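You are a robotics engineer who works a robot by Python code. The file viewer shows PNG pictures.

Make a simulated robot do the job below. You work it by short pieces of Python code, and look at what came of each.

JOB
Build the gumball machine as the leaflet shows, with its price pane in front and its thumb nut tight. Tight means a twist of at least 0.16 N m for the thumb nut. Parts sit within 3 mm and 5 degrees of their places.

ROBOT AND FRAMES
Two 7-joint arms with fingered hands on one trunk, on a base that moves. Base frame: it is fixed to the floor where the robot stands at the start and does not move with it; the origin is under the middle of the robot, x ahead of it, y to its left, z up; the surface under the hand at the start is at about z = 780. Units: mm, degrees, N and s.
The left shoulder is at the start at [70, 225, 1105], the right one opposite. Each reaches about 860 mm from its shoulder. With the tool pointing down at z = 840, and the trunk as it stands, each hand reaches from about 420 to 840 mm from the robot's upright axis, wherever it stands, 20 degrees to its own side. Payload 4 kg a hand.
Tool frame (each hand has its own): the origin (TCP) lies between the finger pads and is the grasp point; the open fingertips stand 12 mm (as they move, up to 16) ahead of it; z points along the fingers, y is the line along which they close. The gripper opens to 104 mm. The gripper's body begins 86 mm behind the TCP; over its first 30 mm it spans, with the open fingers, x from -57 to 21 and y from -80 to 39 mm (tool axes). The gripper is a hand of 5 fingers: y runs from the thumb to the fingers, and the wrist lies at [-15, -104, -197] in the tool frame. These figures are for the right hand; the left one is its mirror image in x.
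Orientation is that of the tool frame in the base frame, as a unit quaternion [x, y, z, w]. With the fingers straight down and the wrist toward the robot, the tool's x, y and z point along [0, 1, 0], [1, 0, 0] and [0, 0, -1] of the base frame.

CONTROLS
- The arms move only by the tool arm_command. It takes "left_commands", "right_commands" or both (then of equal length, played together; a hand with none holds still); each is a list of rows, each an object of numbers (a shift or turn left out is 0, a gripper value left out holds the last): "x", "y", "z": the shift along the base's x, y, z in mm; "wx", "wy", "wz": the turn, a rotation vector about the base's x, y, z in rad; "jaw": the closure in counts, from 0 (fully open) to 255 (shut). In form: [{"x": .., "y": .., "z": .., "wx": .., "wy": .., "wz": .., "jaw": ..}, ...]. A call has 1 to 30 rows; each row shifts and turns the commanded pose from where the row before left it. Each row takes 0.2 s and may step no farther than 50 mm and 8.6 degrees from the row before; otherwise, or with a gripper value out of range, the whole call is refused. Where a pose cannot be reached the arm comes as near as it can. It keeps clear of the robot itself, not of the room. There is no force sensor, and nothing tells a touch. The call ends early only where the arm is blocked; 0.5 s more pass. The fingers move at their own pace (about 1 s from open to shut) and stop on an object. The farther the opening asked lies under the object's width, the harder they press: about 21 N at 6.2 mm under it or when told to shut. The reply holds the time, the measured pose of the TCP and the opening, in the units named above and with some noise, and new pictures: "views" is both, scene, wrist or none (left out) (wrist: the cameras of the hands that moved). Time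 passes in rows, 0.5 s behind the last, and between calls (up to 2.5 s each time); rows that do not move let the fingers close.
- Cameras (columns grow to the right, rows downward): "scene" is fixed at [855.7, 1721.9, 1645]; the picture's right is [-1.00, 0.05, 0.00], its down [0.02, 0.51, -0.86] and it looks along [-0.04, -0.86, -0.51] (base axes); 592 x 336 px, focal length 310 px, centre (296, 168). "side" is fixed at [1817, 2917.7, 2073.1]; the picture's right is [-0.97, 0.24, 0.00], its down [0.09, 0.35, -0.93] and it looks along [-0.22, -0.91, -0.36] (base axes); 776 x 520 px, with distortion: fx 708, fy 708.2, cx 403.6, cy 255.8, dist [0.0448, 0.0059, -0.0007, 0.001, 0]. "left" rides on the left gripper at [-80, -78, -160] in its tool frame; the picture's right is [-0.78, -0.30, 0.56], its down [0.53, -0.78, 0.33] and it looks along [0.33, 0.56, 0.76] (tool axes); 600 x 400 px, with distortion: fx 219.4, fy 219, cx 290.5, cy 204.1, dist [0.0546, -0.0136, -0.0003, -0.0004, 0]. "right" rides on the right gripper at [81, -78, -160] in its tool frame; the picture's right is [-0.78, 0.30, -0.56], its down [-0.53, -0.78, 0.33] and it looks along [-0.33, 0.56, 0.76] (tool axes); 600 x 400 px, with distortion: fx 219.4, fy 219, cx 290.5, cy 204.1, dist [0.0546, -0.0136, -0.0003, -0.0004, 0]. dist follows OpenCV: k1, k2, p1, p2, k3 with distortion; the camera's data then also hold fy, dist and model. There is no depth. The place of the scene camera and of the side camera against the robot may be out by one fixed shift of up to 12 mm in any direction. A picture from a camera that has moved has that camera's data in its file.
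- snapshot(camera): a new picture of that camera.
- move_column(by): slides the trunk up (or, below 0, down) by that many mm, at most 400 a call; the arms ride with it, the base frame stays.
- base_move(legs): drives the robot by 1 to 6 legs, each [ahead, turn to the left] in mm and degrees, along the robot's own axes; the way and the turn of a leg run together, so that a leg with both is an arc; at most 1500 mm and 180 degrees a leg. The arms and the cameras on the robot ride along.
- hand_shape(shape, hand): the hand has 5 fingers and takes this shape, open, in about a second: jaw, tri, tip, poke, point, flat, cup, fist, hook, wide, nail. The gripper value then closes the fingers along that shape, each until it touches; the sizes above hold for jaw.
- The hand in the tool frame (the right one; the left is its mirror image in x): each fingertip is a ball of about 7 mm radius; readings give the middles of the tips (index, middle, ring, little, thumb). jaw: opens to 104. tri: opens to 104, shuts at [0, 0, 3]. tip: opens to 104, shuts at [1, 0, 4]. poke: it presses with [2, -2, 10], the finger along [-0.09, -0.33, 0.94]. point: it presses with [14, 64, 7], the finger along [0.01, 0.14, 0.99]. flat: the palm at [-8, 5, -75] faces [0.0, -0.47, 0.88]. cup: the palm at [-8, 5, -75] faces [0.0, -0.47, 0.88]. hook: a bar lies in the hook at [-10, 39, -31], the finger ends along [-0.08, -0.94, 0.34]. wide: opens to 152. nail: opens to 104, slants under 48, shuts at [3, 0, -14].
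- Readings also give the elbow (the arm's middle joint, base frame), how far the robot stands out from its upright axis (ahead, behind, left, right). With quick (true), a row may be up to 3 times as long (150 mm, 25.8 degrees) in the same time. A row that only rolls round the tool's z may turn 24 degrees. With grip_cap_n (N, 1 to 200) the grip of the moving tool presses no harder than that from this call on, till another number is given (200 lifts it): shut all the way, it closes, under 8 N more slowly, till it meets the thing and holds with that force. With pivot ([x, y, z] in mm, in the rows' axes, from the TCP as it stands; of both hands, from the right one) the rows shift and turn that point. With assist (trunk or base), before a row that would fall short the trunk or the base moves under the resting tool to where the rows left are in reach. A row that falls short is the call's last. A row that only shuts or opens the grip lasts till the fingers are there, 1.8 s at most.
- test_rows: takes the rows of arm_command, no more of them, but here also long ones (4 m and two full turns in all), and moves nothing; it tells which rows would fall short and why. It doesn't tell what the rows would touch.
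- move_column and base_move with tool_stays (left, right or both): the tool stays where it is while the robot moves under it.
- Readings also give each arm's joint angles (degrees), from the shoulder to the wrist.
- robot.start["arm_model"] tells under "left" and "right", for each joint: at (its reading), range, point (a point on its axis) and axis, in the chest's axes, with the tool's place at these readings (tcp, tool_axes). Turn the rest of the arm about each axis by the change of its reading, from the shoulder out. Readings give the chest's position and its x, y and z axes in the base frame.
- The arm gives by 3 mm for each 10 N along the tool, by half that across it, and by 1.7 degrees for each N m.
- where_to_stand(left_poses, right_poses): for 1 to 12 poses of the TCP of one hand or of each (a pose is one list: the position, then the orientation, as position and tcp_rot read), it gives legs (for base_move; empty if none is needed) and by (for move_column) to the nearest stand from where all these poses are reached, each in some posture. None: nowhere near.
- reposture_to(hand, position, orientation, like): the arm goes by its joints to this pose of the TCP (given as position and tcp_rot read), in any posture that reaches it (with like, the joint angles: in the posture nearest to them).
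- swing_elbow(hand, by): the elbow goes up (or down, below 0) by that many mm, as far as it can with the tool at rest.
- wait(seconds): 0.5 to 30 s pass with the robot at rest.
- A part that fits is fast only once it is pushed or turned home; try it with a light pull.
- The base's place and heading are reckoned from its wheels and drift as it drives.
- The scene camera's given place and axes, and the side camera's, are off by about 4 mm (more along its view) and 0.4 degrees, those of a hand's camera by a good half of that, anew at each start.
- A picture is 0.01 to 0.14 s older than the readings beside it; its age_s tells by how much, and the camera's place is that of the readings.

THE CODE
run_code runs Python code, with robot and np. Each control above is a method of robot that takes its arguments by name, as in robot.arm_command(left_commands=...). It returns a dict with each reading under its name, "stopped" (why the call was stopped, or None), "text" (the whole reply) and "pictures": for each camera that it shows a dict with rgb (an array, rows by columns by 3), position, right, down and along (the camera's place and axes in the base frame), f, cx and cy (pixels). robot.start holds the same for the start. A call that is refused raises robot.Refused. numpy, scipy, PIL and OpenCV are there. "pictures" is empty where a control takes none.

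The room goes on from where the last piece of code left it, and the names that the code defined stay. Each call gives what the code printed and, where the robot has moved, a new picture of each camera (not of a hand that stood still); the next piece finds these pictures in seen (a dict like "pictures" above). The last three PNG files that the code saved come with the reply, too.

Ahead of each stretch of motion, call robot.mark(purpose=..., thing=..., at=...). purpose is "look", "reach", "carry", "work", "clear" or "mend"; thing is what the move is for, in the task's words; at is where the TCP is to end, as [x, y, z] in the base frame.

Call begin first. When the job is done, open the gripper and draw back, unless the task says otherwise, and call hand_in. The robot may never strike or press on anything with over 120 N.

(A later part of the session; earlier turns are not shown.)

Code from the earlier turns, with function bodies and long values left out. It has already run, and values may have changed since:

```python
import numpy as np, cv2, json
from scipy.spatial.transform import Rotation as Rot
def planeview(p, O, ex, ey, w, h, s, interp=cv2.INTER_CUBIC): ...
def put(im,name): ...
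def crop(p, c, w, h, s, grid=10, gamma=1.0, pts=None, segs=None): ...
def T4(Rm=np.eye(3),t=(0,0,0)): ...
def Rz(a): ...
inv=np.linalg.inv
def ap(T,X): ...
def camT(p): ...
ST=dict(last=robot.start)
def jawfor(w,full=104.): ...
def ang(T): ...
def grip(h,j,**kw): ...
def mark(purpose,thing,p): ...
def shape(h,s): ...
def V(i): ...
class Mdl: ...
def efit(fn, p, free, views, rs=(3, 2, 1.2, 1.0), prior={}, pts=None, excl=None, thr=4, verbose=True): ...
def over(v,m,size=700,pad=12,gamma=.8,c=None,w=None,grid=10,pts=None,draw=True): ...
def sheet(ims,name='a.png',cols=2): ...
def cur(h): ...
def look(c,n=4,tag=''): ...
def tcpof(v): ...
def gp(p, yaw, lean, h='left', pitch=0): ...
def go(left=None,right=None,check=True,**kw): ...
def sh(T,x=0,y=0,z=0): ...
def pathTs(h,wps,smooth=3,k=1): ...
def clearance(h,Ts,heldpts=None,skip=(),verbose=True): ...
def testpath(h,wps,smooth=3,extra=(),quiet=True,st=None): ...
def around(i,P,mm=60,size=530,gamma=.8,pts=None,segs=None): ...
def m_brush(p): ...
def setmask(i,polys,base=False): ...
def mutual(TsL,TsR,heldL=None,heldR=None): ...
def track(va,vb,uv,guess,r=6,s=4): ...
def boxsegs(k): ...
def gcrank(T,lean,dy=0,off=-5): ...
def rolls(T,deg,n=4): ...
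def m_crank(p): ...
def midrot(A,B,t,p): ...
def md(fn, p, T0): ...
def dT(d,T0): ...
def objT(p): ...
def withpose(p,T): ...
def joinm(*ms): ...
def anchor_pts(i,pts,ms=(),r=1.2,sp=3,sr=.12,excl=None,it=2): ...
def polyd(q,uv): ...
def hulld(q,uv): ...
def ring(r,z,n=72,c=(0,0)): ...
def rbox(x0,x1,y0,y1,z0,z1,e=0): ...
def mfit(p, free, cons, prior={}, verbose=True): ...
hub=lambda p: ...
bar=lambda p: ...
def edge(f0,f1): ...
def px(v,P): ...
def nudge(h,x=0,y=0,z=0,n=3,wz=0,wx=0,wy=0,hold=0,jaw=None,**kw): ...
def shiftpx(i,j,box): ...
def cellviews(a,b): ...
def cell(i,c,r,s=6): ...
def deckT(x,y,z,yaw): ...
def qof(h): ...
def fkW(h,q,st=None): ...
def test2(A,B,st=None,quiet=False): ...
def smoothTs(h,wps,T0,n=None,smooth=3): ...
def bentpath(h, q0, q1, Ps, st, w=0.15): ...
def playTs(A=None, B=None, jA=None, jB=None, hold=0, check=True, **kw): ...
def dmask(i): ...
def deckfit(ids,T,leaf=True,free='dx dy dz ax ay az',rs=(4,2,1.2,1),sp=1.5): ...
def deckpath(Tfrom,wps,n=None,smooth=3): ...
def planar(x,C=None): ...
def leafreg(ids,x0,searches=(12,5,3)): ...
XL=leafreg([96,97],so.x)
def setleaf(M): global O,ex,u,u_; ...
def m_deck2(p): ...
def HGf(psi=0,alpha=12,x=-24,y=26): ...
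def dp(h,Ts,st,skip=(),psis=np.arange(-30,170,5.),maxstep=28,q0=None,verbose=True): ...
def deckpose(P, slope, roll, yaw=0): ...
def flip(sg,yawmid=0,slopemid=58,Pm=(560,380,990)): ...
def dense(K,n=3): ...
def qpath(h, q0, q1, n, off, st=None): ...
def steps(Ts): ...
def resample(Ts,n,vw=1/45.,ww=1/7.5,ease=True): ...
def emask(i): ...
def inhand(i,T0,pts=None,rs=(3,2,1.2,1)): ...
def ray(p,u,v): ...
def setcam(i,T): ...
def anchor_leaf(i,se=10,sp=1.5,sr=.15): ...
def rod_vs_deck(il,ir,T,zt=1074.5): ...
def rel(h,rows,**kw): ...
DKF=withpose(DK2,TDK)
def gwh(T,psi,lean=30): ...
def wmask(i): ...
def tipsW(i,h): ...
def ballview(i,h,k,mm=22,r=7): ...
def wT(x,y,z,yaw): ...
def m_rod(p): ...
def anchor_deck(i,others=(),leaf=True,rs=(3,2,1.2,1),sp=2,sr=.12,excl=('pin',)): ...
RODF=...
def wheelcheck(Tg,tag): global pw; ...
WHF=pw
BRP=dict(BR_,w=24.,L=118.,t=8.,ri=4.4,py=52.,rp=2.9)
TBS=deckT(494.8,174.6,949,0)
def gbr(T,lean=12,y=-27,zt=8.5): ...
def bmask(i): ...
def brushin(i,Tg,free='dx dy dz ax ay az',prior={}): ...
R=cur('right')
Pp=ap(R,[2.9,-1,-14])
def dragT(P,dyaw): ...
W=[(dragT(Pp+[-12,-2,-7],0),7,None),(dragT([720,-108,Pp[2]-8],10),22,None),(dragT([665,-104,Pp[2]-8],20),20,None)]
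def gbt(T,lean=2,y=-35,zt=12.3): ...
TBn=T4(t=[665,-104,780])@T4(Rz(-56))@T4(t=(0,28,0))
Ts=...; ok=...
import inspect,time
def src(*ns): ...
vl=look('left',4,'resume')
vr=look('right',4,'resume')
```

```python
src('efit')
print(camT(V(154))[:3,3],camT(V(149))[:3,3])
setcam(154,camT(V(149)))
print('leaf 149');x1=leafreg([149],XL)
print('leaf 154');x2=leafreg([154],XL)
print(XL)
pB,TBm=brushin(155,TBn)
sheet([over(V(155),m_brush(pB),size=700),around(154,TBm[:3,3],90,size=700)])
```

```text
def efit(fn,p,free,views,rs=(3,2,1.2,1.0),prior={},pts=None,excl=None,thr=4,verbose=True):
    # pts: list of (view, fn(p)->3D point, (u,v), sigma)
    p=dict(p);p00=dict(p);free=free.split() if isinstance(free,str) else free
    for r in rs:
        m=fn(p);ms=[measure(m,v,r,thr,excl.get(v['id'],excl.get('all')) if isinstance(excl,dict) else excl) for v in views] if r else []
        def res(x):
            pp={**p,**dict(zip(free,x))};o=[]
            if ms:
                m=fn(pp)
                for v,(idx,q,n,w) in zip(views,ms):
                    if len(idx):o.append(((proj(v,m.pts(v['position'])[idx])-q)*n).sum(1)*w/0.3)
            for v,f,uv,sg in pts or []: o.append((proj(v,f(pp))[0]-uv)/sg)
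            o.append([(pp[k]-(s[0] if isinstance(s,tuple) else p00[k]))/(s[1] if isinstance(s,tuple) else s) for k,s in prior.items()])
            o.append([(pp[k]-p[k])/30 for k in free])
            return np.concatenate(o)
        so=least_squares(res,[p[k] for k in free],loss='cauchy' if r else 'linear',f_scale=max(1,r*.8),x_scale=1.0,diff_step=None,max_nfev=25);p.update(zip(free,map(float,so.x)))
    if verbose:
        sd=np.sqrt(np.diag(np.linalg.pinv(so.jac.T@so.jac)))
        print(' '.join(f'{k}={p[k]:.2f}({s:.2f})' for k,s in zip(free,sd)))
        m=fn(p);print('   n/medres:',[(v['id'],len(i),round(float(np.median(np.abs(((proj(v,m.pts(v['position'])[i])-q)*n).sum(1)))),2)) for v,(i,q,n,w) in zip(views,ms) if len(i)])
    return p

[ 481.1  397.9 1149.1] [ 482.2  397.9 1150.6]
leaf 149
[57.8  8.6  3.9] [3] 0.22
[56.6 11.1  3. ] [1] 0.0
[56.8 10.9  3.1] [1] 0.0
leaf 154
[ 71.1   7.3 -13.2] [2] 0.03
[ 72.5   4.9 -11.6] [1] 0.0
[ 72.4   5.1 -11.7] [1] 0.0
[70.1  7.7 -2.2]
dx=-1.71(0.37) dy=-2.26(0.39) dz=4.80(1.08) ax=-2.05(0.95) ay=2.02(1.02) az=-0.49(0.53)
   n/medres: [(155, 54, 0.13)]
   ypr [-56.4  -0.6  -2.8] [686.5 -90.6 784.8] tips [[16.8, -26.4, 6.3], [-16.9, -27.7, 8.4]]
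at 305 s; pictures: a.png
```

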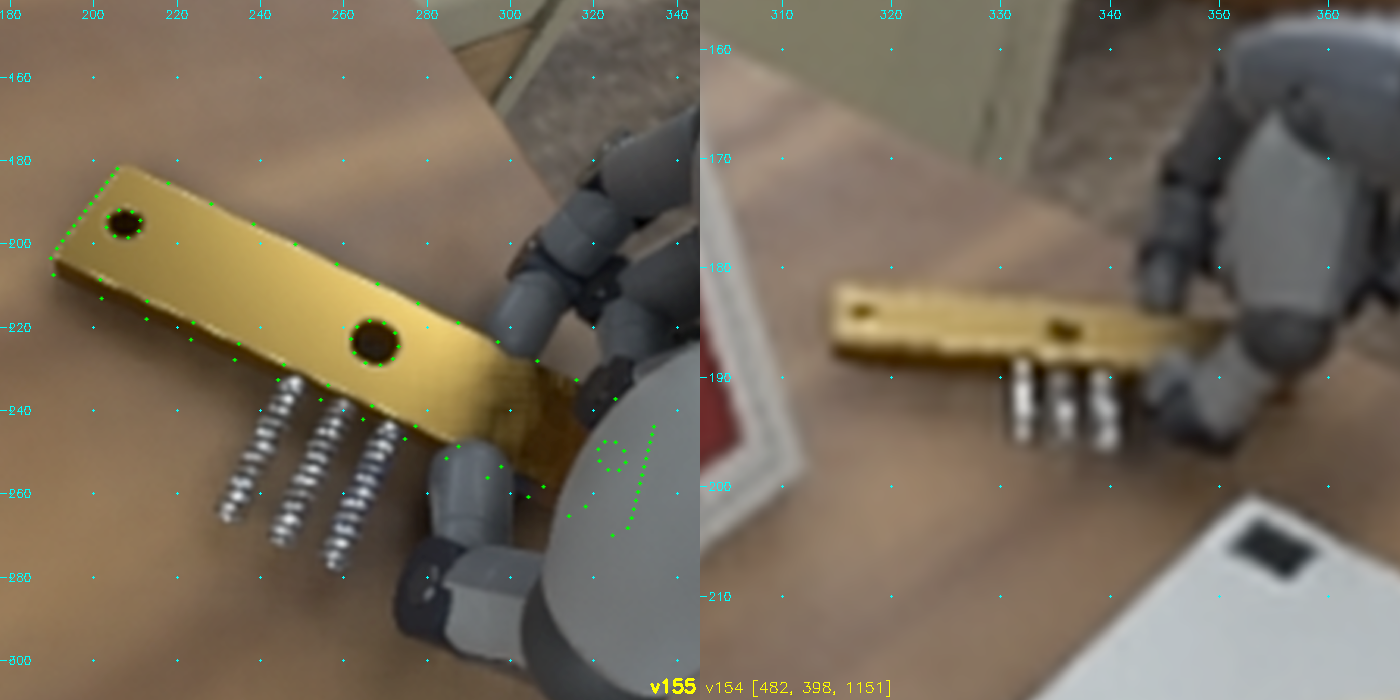

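```python
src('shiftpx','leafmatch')
a=V(149)['rgb'].astype(float);b=V(154)['rgb'].astype(float)
d=np.clip(np.abs(a-b)*4,0,255).astype(np.uint8)
put(np.vstack([cv2.resize(d,None,fx=2,fy=2)]),'a.png')
for nm,box in dict(title=(20,80,230,140),right=(240,80,310,200),deck=(310,210,450,340),left=(10,140,120,220)).items():
    try: print(nm,shiftpx(149,154,box))
    except Exception as e: print(nm,e)
```

```text
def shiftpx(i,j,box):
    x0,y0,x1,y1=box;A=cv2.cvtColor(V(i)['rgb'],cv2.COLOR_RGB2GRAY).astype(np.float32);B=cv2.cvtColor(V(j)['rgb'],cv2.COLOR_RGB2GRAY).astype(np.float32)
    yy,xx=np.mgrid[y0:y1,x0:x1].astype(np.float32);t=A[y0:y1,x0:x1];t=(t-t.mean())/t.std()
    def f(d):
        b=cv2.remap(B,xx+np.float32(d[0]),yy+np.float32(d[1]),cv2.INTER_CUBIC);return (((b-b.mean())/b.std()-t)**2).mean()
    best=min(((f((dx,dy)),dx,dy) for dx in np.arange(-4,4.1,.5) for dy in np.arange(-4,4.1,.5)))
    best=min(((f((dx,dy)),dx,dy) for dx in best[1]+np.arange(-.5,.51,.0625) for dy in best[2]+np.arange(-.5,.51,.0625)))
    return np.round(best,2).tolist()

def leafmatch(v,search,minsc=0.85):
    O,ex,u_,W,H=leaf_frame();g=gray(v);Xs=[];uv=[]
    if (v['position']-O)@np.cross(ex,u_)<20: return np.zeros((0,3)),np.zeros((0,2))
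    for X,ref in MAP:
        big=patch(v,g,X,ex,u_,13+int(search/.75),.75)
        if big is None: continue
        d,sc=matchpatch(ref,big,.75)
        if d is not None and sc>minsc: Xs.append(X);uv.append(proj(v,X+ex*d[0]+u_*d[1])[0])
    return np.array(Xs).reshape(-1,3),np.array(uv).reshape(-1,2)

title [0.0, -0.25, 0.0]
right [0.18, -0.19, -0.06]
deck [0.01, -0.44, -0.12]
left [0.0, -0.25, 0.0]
at 305 s; pictures: a.png
```

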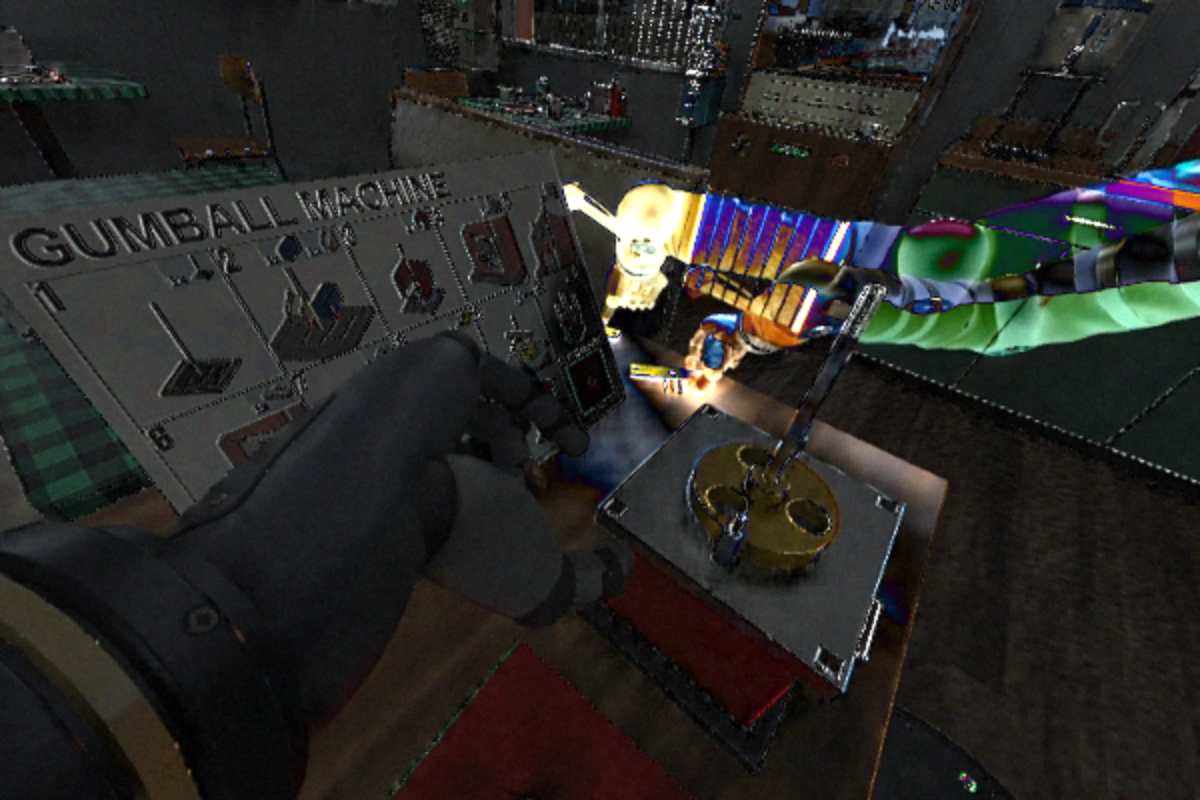

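```python
T=cur('right')
mark('mend','brush bar',sh(T,z=-4.5))
rel('right',[(0,0,-2.5),(0,0,-2),(0,0,0,jawfor(44)),(0,0,0),(0,0,8),(0,0,10)])
shape('right','tri')
v=look('right',4,'brush free')
Tg=T4(Rz(-56.4),(686.5,-90.6,780.3))
setmask(v['id'],[],base=True)
pB=efit(m_brush,withpose(BRP,Tg),'dx dy dz az',[V(v['id'])],rs=(4,2,1.2,1));TB5=objT(pB);print(TB5[:3,3],Rot.from_matrix(TB5[:3,:3]).as_euler('ZYX',degrees=True))
sheet([over(V(v['id']),m_brush(pB),size=700),cv2.resize(V(v['id'])['rgb'],(700,467))])
```

```text
right W [ 665.  -105.1  791.9] ypr [-55.   -0.2  13.9] w 45.2 q [30.6, 34.1, -46.1, 107.8, 5.8, -105.4, 110.8] elbow [ 398.4 -315.6  926.9]
right tri 92.2 [[7.7, 57.4, 3.2], [-9.4, 50.9, 4.3], [-25.5, -7.6, -54.7], [-36.2, -8.5, -62.2], [0.8, -58.7, 2.6]]
view 156 right brush free
dx=1.60(0.20) dy=0.60(0.14) dz=-0.59(0.46) az=-0.02(0.14)
   n/medres: [(156, 65, 0.15)]
[688.1 -90.  779.7] [-56.4   0.    0. ]
at 308 s; pictures: scene, right, side, a.png
```

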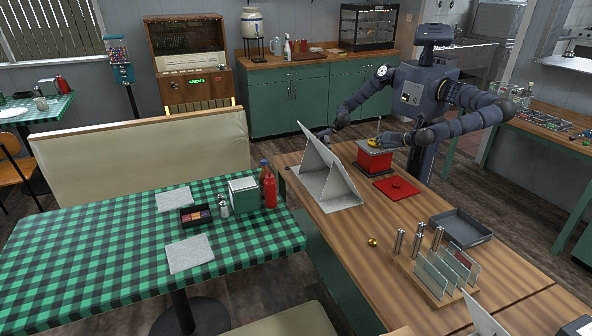

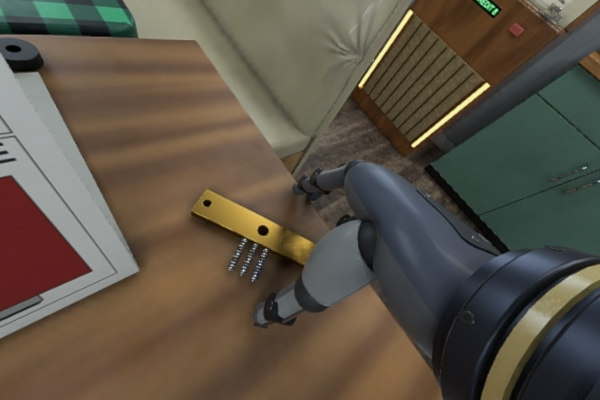

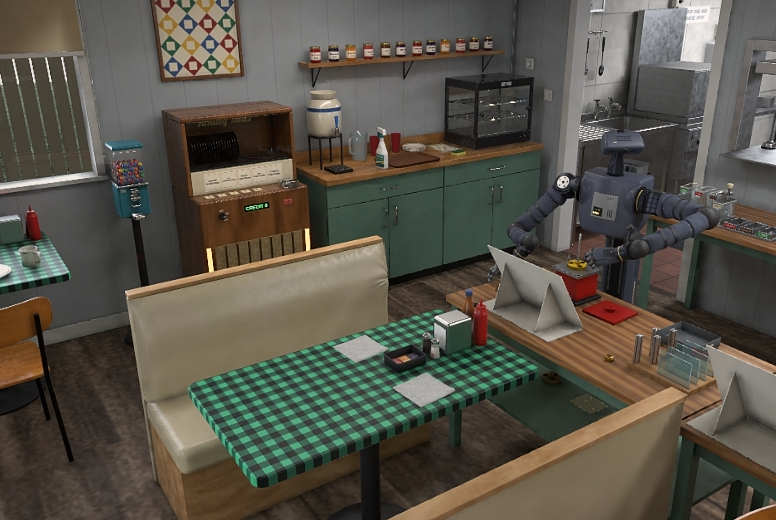

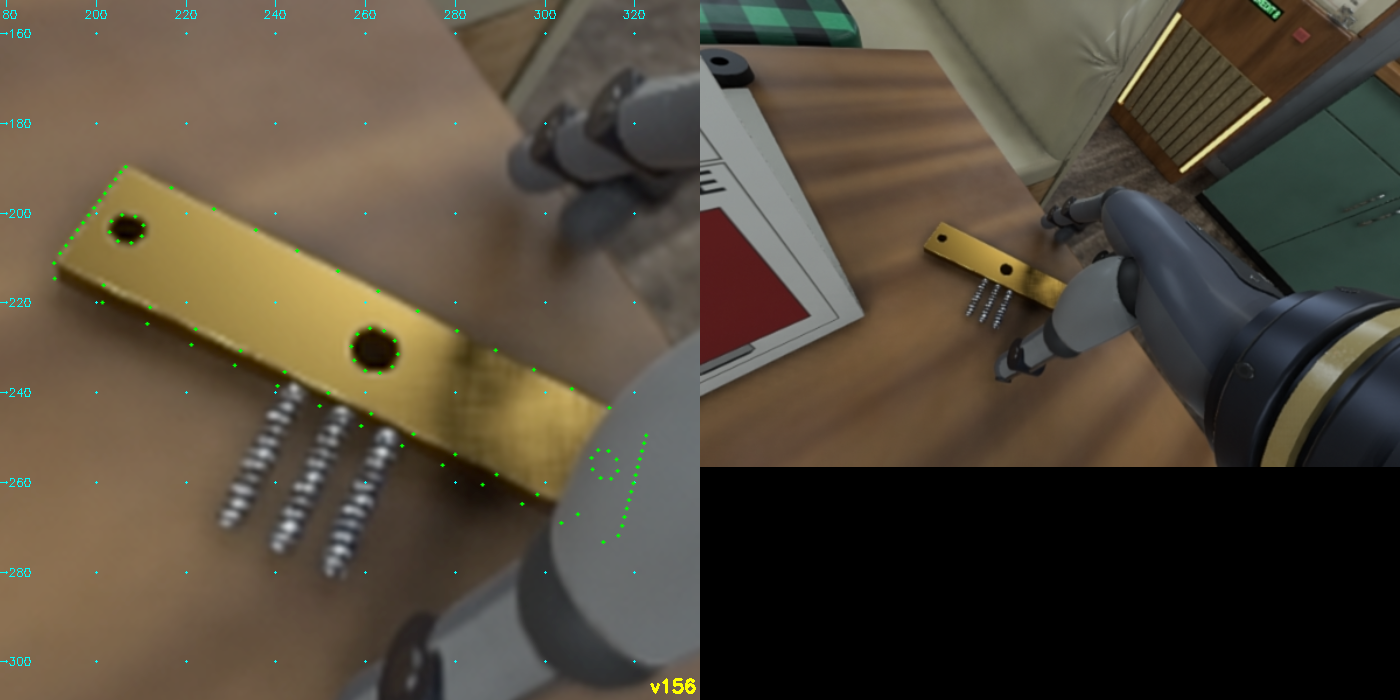

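```python
Tg=gbt(TB5)
print(Tg[:3,3],ang(Tg))
c=clearance('right',pathTs('right',[(sh(Tg,z=4),12,jawfor(46),5),(Tg,4,jawfor(40))]),skip=('bench',))
assert c[:,0].min()>5
mark('reach','brush bar',Tg)
go(right=[(sh(Tg,z=4),12,jawfor(46),5),(Tg,4,jawfor(38))],hold=1)
print(ST['last']['right_fingertips'])
v=look('right',4,'brush pre-close');setmask(v['id'],[],base=True)
pB,TB6=brushin(v['id'],TB5,free='dx dy dz az')
print(ap(inv(TB6)@tcpof(V(v['id'])),np.array(ST['last']['right_fingertips'])).round(1))
sheet([over(V(v['id']),m_brush(pB),size=700,pad=30)],cols=1)
```

```text
[ 658.9 -109.4  792. ] [-56.4   0.    2. ]
hand [92, 92, 92, 91, 84, 81, 80]
held [0, 0, 0, 0, 0, 0, 0]
right W [ 659.2 -110.4  792.3] ypr [-56.4  -0.3   2. ] w 37.1 q [35.6, 30.3, -47.0, 101.4, 9.4, -114.9, 104.2] elbow [ 416.  -292.   930.1]
   err [ 0.2 -1.   0.3] [0.2 0.2 0. ] rows 7
[[9.5, 25.8, 4.6], [-8.5, 24.3, 2.5], [-25.5, -7.6, -54.7], [-36.2, -8.5, -62.2], [-0.1, -26.7, 3.3]]
view 157 right brush pre-close
dx=0.13(0.10) dy=-0.51(0.13) dz=1.22(0.34) az=0.77(0.13)
   n/medres: [(157, 65, 0.13)]
   ypr [-55.6   0.    0. ] [688.2 -90.5 780.9] tips [[25.9, -25.9, 7.0], [-26.7, -34.8, 8.2]]
[[ 25.9 -25.9   7. ]
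 [ 24.2 -43.9   8.5]
 [ -7.7 -62.5  65.2]
 [ -8.7 -73.4  72.3]
 [-26.7 -34.8   8.2]]
at 310 s; pictures: scene, right, side, a.png
```

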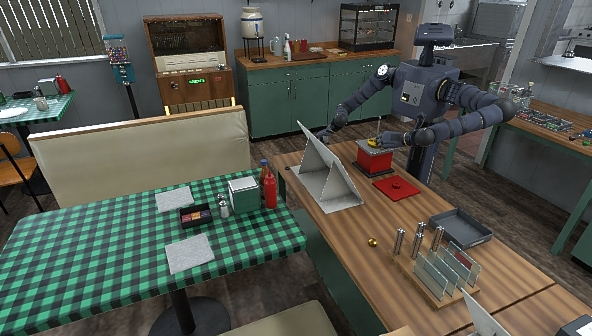

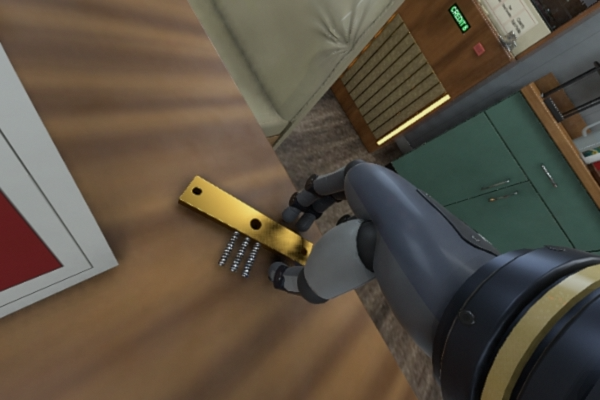

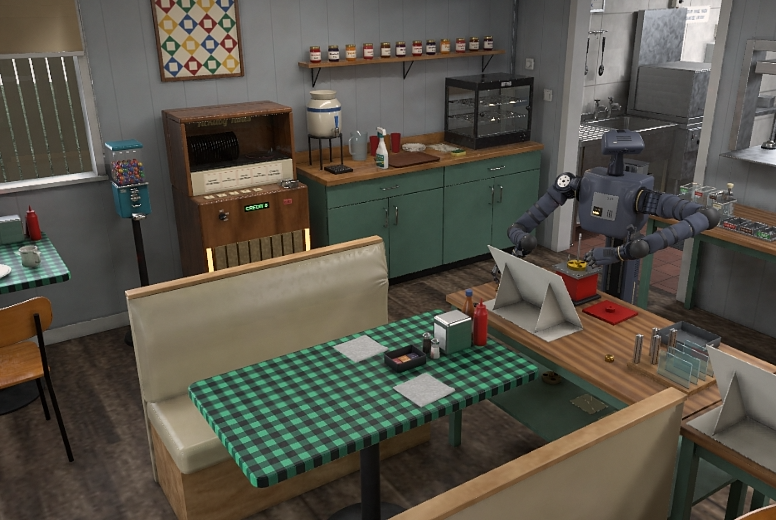

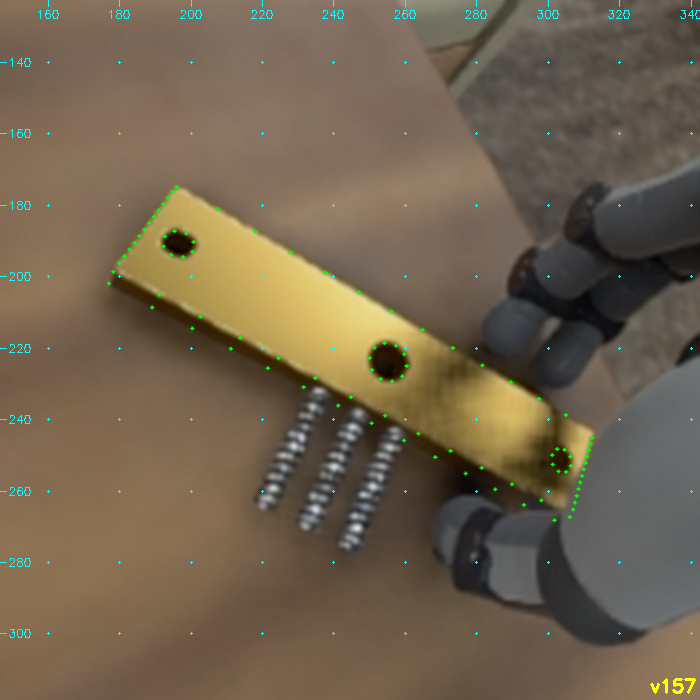

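```python
r=grip('right',255,grip_cap_n=14)
mark('carry','brush bar',gbt(TBS))
rel('right',[(0,0,0),(0,0,4),(0,0,6),(0,0,6)])
print(ST['last']['right_fingertips'])
v=look('right',4,'brush lifted');setmask(v['id'],[],base=True)
bmask=lambda i:setmask(i,[[(270,245),(300,245),(305,310),(262,312)],[(280,205),(330,170),(335,250),(305,250),(280,230)]],base=True)
pB,TB7=brushin(v['id'],sh(TB6,z=15))
print(ap(inv(TB7)@tcpof(V(v['id'])),np.array(ST['last']['right_fingertips'])).round(1))
vl=look('left',4,'obs');setcam(vl['id'],camT(V(149)))
sheet([over(V(v['id']),m_brush(pB),size=700,pad=30),over(V(vl['id']),m_brush(pB),size=700,pad=20)])
```

```text
right W [ 659.1 -110.5  792.3] ypr [-56.4  -0.2   2. ] w 21.6 q [35.6, 30.3, -47.0, 101.4, 9.4, -114.9, 104.2] elbow [ 416.  -292.   930.1]
   tips [[8.8, 17.0, 3.6], [-8.6, 16.3, 3.1], [-24.4, -7.1, -56.2], [-35.8, -7.9, -64.1], [0.2, -17.3, 2.7]]
right W [ 659.6 -109.6  806.7] ypr [-56.4  -0.3   1.9] w 19.2 q [43.0, 34.6, -55.6, 102.7, 18.8, -115.2, 111.2] elbow [ 441.5 -307.4  963.7]
[[8.8, 17.0, 3.6], [-8.9, 16.1, 3.1], [-25.2, -5.6, -65.1], [-37.4, -5.6, -70.0], [0.6, -16.7, 2.9]]
view 158 right brush lifted
dx=0.40(0.13) dy=0.32(0.20) dz=-3.23(0.30) ax=-3.31(0.90) ay=2.23(0.61) az=-1.03(0.27)
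   n/medres: [(158, 59, 0.14)]
   ypr [-56.6  -1.5  -3.7] [688.6 -90.2 792.7] tips [[17.4, -26.5, 8.5], [-16.2, -34.9, 9.4]]
[[ 17.4 -26.5   8.5]
 [ 16.6 -44.2   7.3]
 [ -3.  -67.2  74.2]
 [ -2.8 -79.8  77.9]
 [-16.2 -34.9   9.4]]
view 159 left obs
at 313 s; pictures: scene, right, side, a.png
```

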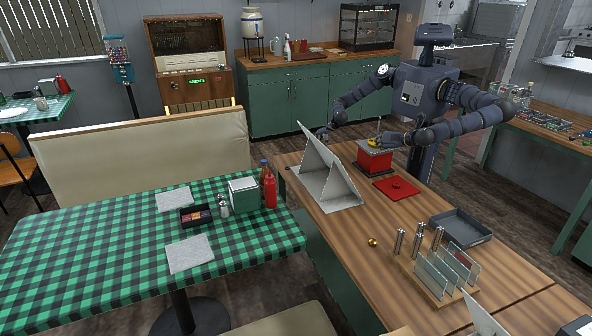

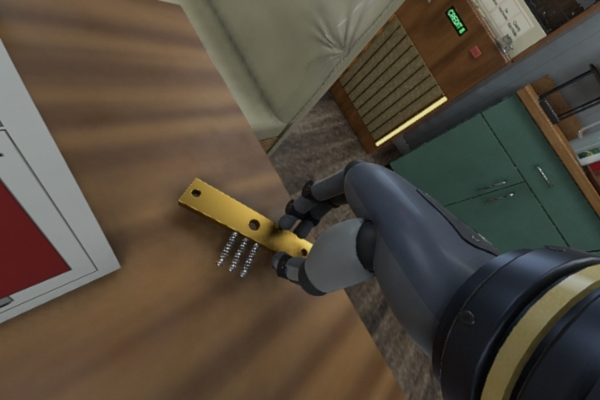

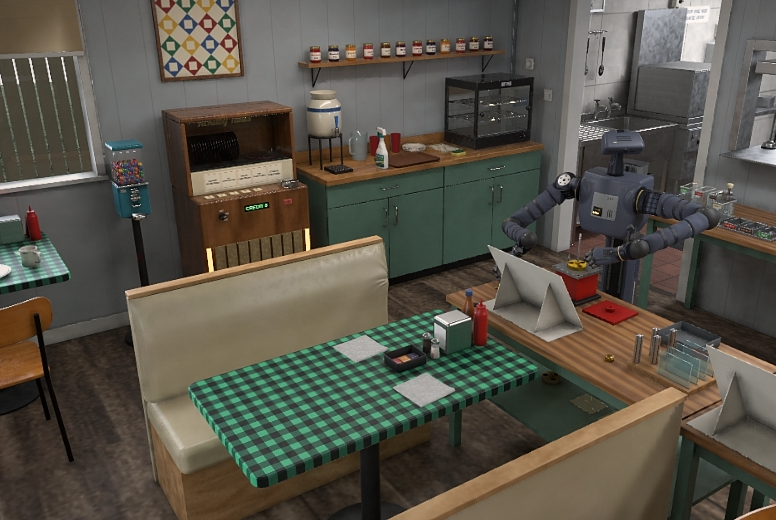

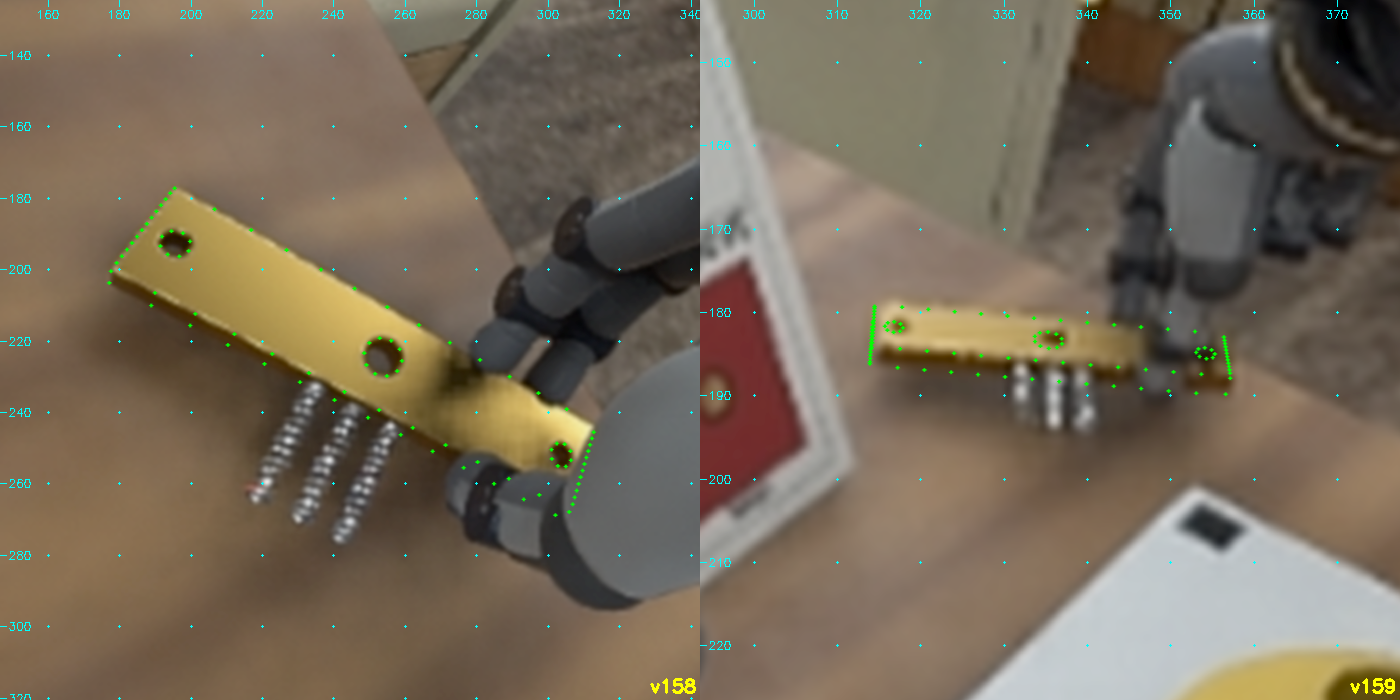

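```python
v=look('right',4,'brush creep');print(shiftpx(158,v['id'],(170,170,260,240)))
pB,TB8=brushin(v['id'],TB7)
HBR=inv(tcpof(V(v['id'])))@TB8
Thov=sh(TBS,z=140)@inv(HBR)
print('hover',Thov[:3,3],ang(Thov))
Tn=cur('right')
W_=[(sh(Tn,z=60,x=-10),22,255,5),(midrot(Tn,Thov,.55,(575,20,1040)),32,255,6),(sh(Thov,x=15,y=-45,z=12),30,255,6),(Thov,14,255,5)]
hp=ap(HBR,np.array([[x,y,0] for x in(-12,12) for y in(-59,-30,0,30,59)]+[[-38,-11,2],[-38,11,2]]))
ok,Ts=testpath('right',W_,quiet=False)
print(ok)
c=clearance('right',Ts,hp)
print(mutual([cur('left')]*len(Ts),Ts,None,hp))
```

```text
view 160 right brush creep
[0.0, 0.0, 0.0]
dx=0.00(0.14) dy=-0.00(0.21) dz=-0.01(0.30) ax=-0.00(0.92) ay=0.03(0.61) az=-0.02(0.27)
   n/medres: [(160, 60, 0.15)]
   ypr [-56.6  -1.5  -3.7] [688.6 -90.2 792.7] tips [[17.4, -26.5, 8.5], [-16.2, -34.9, 9.4]]
hover [ 495.4  138.9 1100.7] [ 0.1 -1.8  5.7]
right every row is in reach
True
hand [54, 59, 75, 96, 118, 142, 132, 125, 122, 115, 116, 122, 111, 102, 98, 98, 95, 86, 78, 73, 72]
held [9, 14, 30, 43, 40, 45, 55, 78, 89, 83, 90, 96, 89, 63, 35, 20, 23, 20, 19, 16, 16]
[255, 254, 251, 249, 241, 226, 211, 201, 196, 197, 182, 158, 139, 127, 119, 118, 116, 110, 103, 99, 98]
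at 313 s; pictures: scene, side
```

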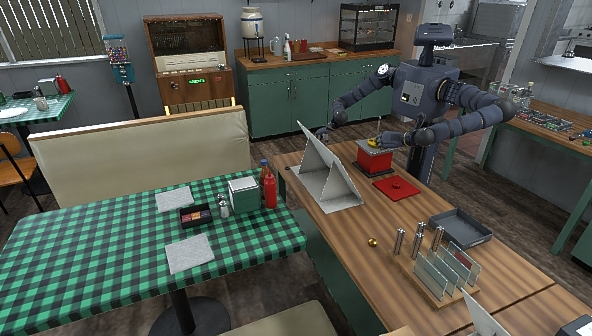

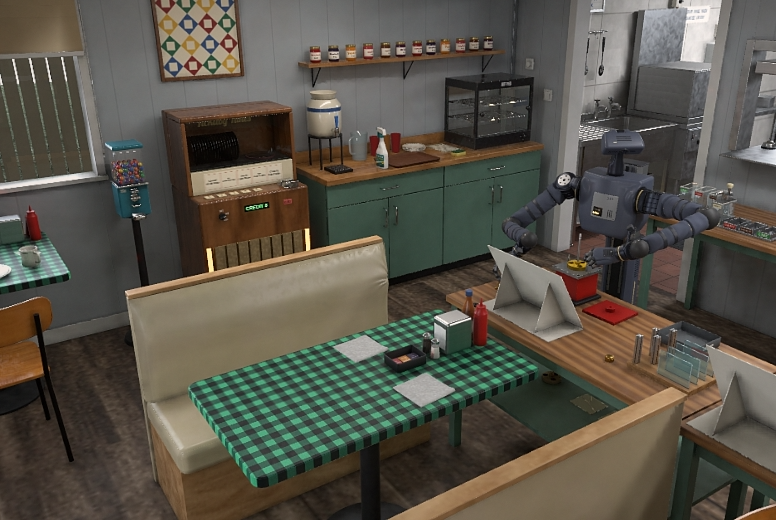

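```python
go(right=W_,hold=1)
print(ST['last']['right_fingertips'])
vr=look('right',4,'brush hover');vl=look('left',4,'brush hover obs');ir,il=vr['id'],vl['id']
setcam(il,camT(V(149)));print(shiftpx(149,il,(310,210,450,340)),shiftpx(158,ir,(170,170,260,240)))
put(np.vstack([vl['rgb'],vr['rgb']]),'a.png')
```

```text
right W [ 496.   138.3 1101.9] ypr [-0.  -1.6  6. ] w 15.6 q [118.0, 15.8, -87.9, 117.1, 83.8, -95.5, 114.4] elbow [ 502.2 -189.  1308.9]
   err [ 0.6 -0.5  1.2] [ 0.3 -0.1 -0.1] rows 21
[[8.1, 8.6, 1.7], [-9.3, 7.2, -0.2], [-25.2, -4.3, -66.0], [-37.4, -5.6, -70.0], [1.2, -1.9, -2.6]]
view 161 right brush hover
view 162 left brush hover obs
[0.45, -1.06, -0.5] [1.78, 1.25, 1.12]
at 318 s; pictures: scene, right, side, a.png
```

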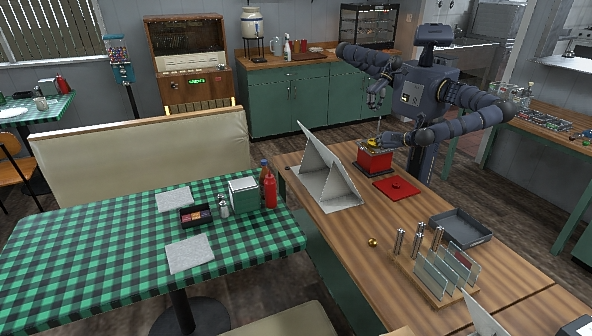

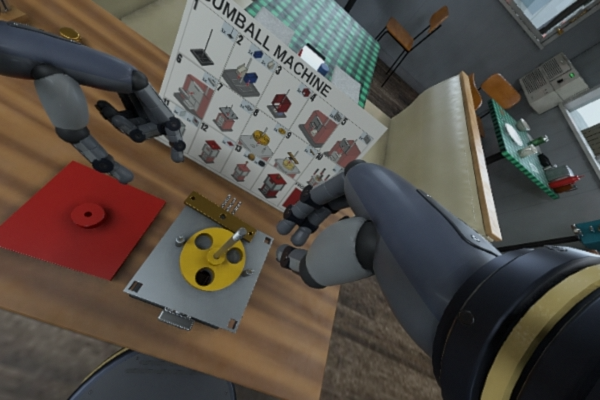

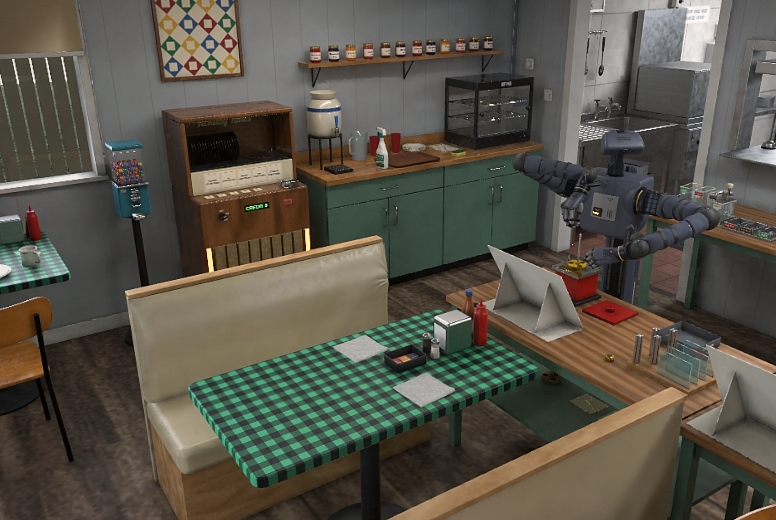

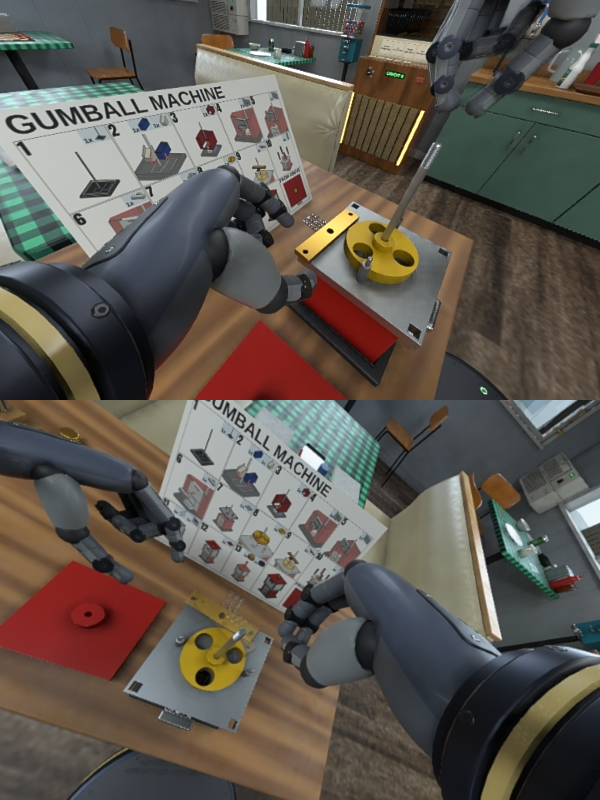

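```python
vr=look('right',6,'brush on deck');vl=look('left',6,'brush on deck obs');ir,il=vr['id'],vl['id']
setcam(il,camT(V(149)))
anchor_deck(ir);anchor_deck(il,leaf=False)
P=np.array([556,175,925.])
sheet([around(ir,P,85,size=760),around(il,P,85,size=760)])
print(ST['last']['right_gripper_width'])
```

```text
view 163 right brush on deck
view 164 left brush on deck obs
anchor 163 n [137] 430 shift W [1.35, -1.32, 0.39] rot [-0.19, 0.01, -0.02] med 0.02
anchor 164 n [133] 0 shift W [-0.48, -0.41, -0.18] rot [0.02, 0.06, 0.08] med 0.16
15.6
at 318 s; pictures: a.png
```

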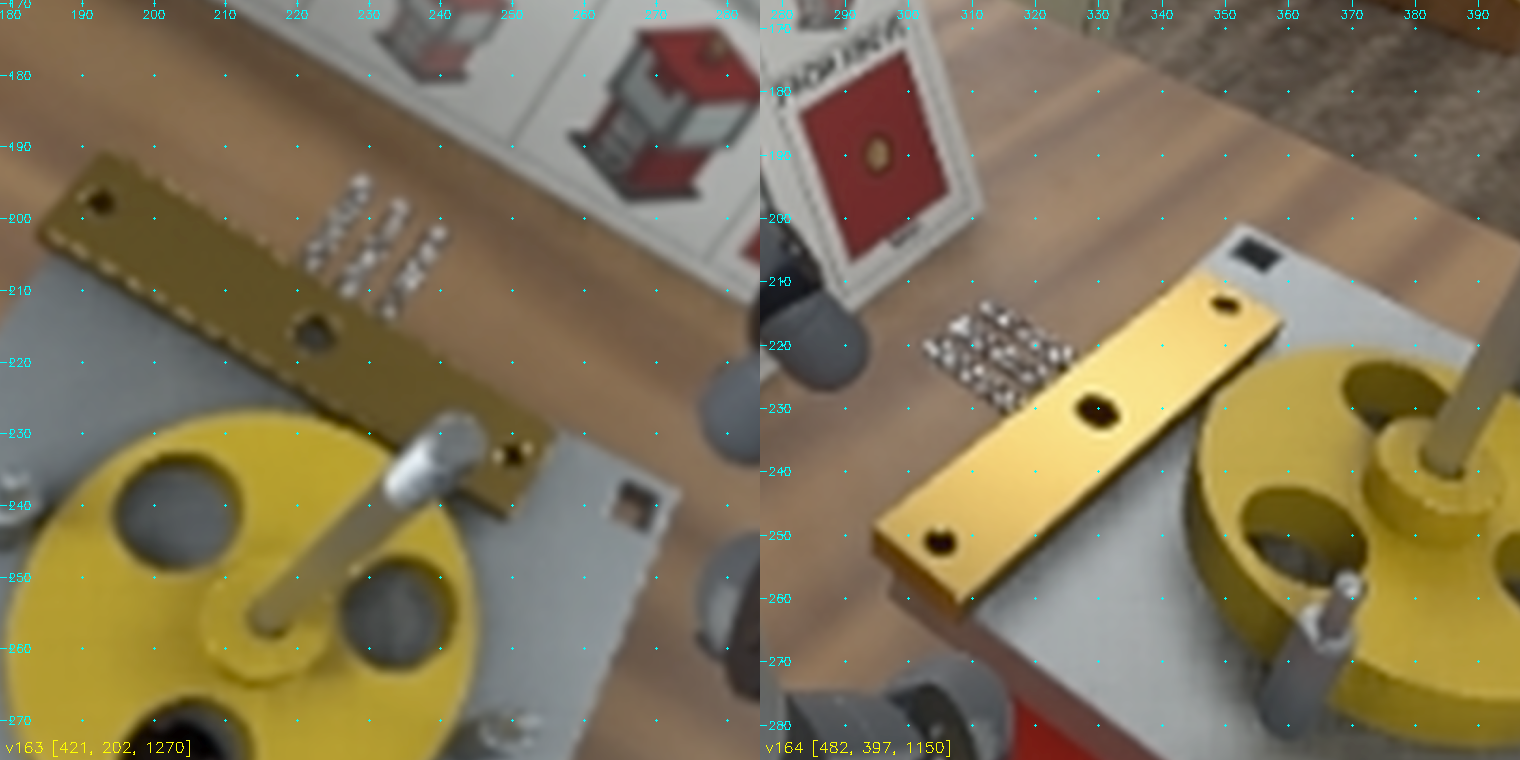

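```python
setmask(163,[[(232,228),(250,228),(250,250),(228,250)]],base=True);setmask(164,[],base=True)
Tg=T4(Rz(180),(556,195,921))
pts=[(V(163),lambda p:ap(objT(p),[0,0,8]),(222.3,215.8),.5),(V(164),lambda p:ap(objT(p),[0,0,8]),(329.8,230.3),.5),
(V(163),lambda p:ap(objT(p),[0,-52,8]),(192.5,197.7),.5),(V(164),lambda p:ap(objT(p),[0,-52,8]),(305,251),.5),
(V(163),lambda p:ap(objT(p),[0,52,8]),(250,233),.5),(V(164),lambda p:ap(objT(p),[0,52,8]),(350,213.3),.5)]
pD=efit(m_brush,withpose(BRP,Tg),'dx dy dz ax ay az',[V(163),V(164)],rs=(0,2,1.2,1),pts=pts);TBD=objT(pD)
print(TBD[:3,3],Rot.from_matrix(TBD[:3,:3]).as_euler('ZYX',degrees=True))
def sprsegs(T,z,x1=-38): return [ap(T,np.array([[-12,y,z],[x1,y,z]])) for y in(-9,0,9)]
ims=[]
for i,T in((156,TB5),(157,TB6),(158,TB7),(163,TBD),(164,TBD)):
    ims.append(around(i,ap(T,[-20,0,4]),26,size=500,segs=sprsegs(T,4)))
sheet(ims,cols=3)
```

```text
dx=1.22(0.13) dy=-1.24(0.11) dz=0.66(0.17) ax=0.34(0.14) ay=1.76(0.76) az=-4.05(0.11)
   n/medres: [(163, 80, 0.35), (164, 104, 0.11)]
[557.2 193.8 921.7] [175.9  -1.8  -0.3]
at 318 s; pictures: a.png
```

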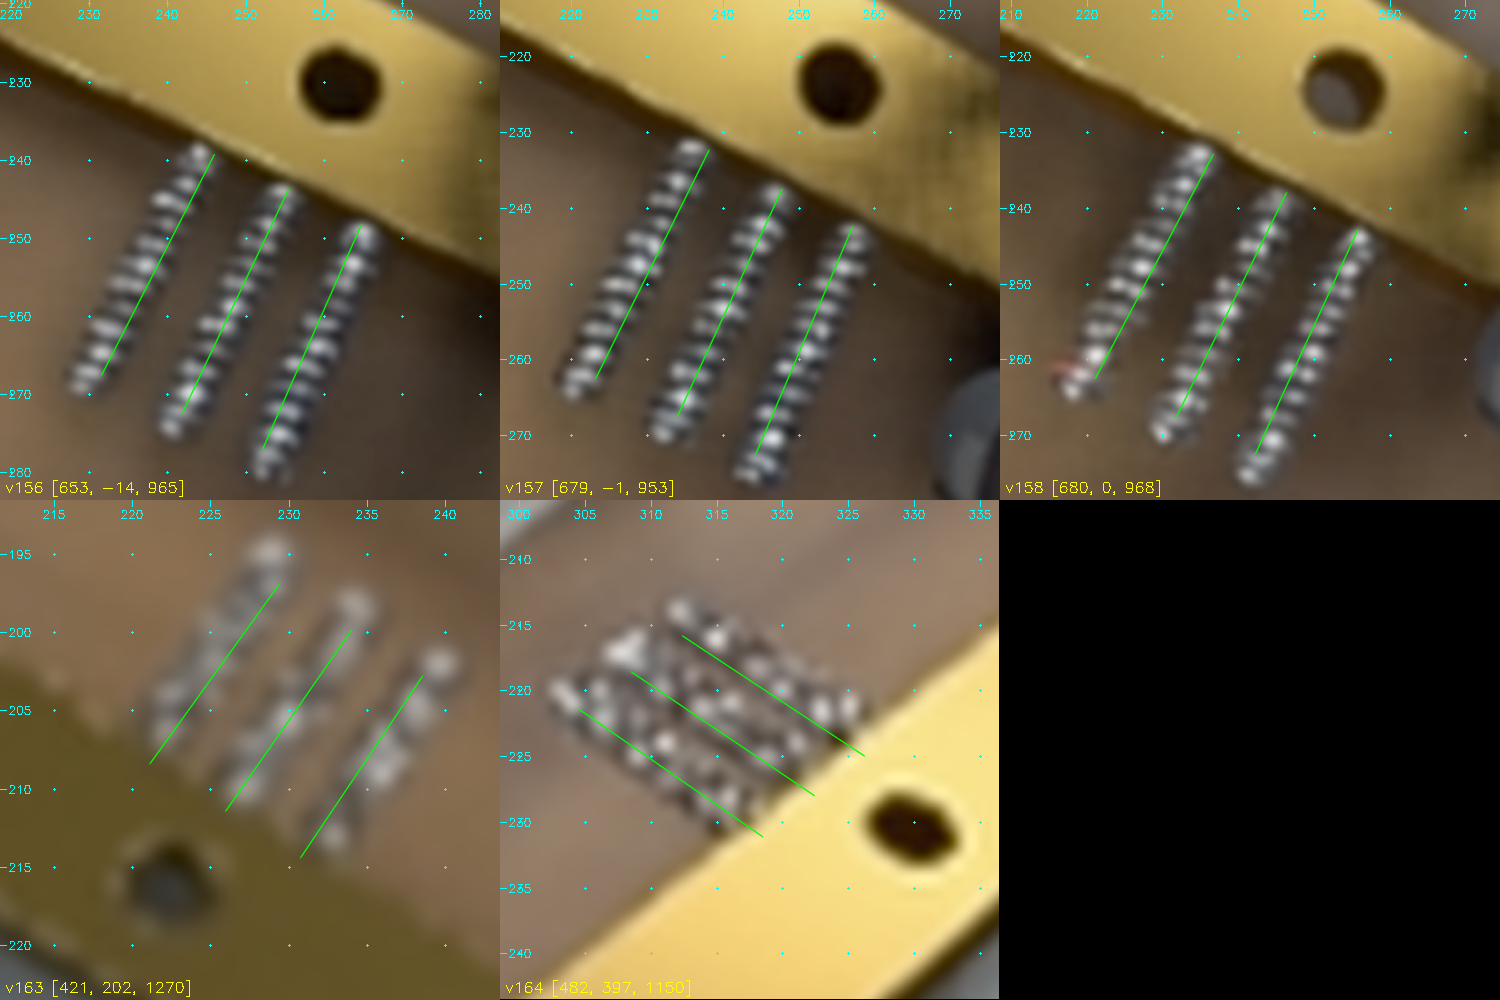

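```python
a=V(161)['rgb'].astype(float);b=V(163)['rgb'].astype(float)
ims=[]
for k in(4/3,2,4):
    e=np.clip(b+(a-b)*k,0,255).astype(np.uint8)
    ims.append(crop(dict(V(161),rgb=e),(240,230),200,200,3.5,grid=0))
a=V(162)['rgb'].astype(float);b=V(164)['rgb'].astype(float)
ims.append(crop(dict(V(162),rgb=np.clip(128+(a-b)*4,0,255).astype(np.uint8)),(390,190),240,240,700/240,grid=0))
sheet(ims)
def rect(i,T,z=6,s=14): 
    return planeview(V(i),ap(T,[14,-18,z]),-T[:3,0],T[:3,1],60,36,s,interp=cv2.INTER_LANCZOS4)
sheet([rect(i,T) for i,T in((155,TBm),(156,TB5),(157,TB6),(158,TB7),(163,TBD),(164,TBD))],'b.png')
```

```text
at 318 s; pictures: a.png, b.png
```

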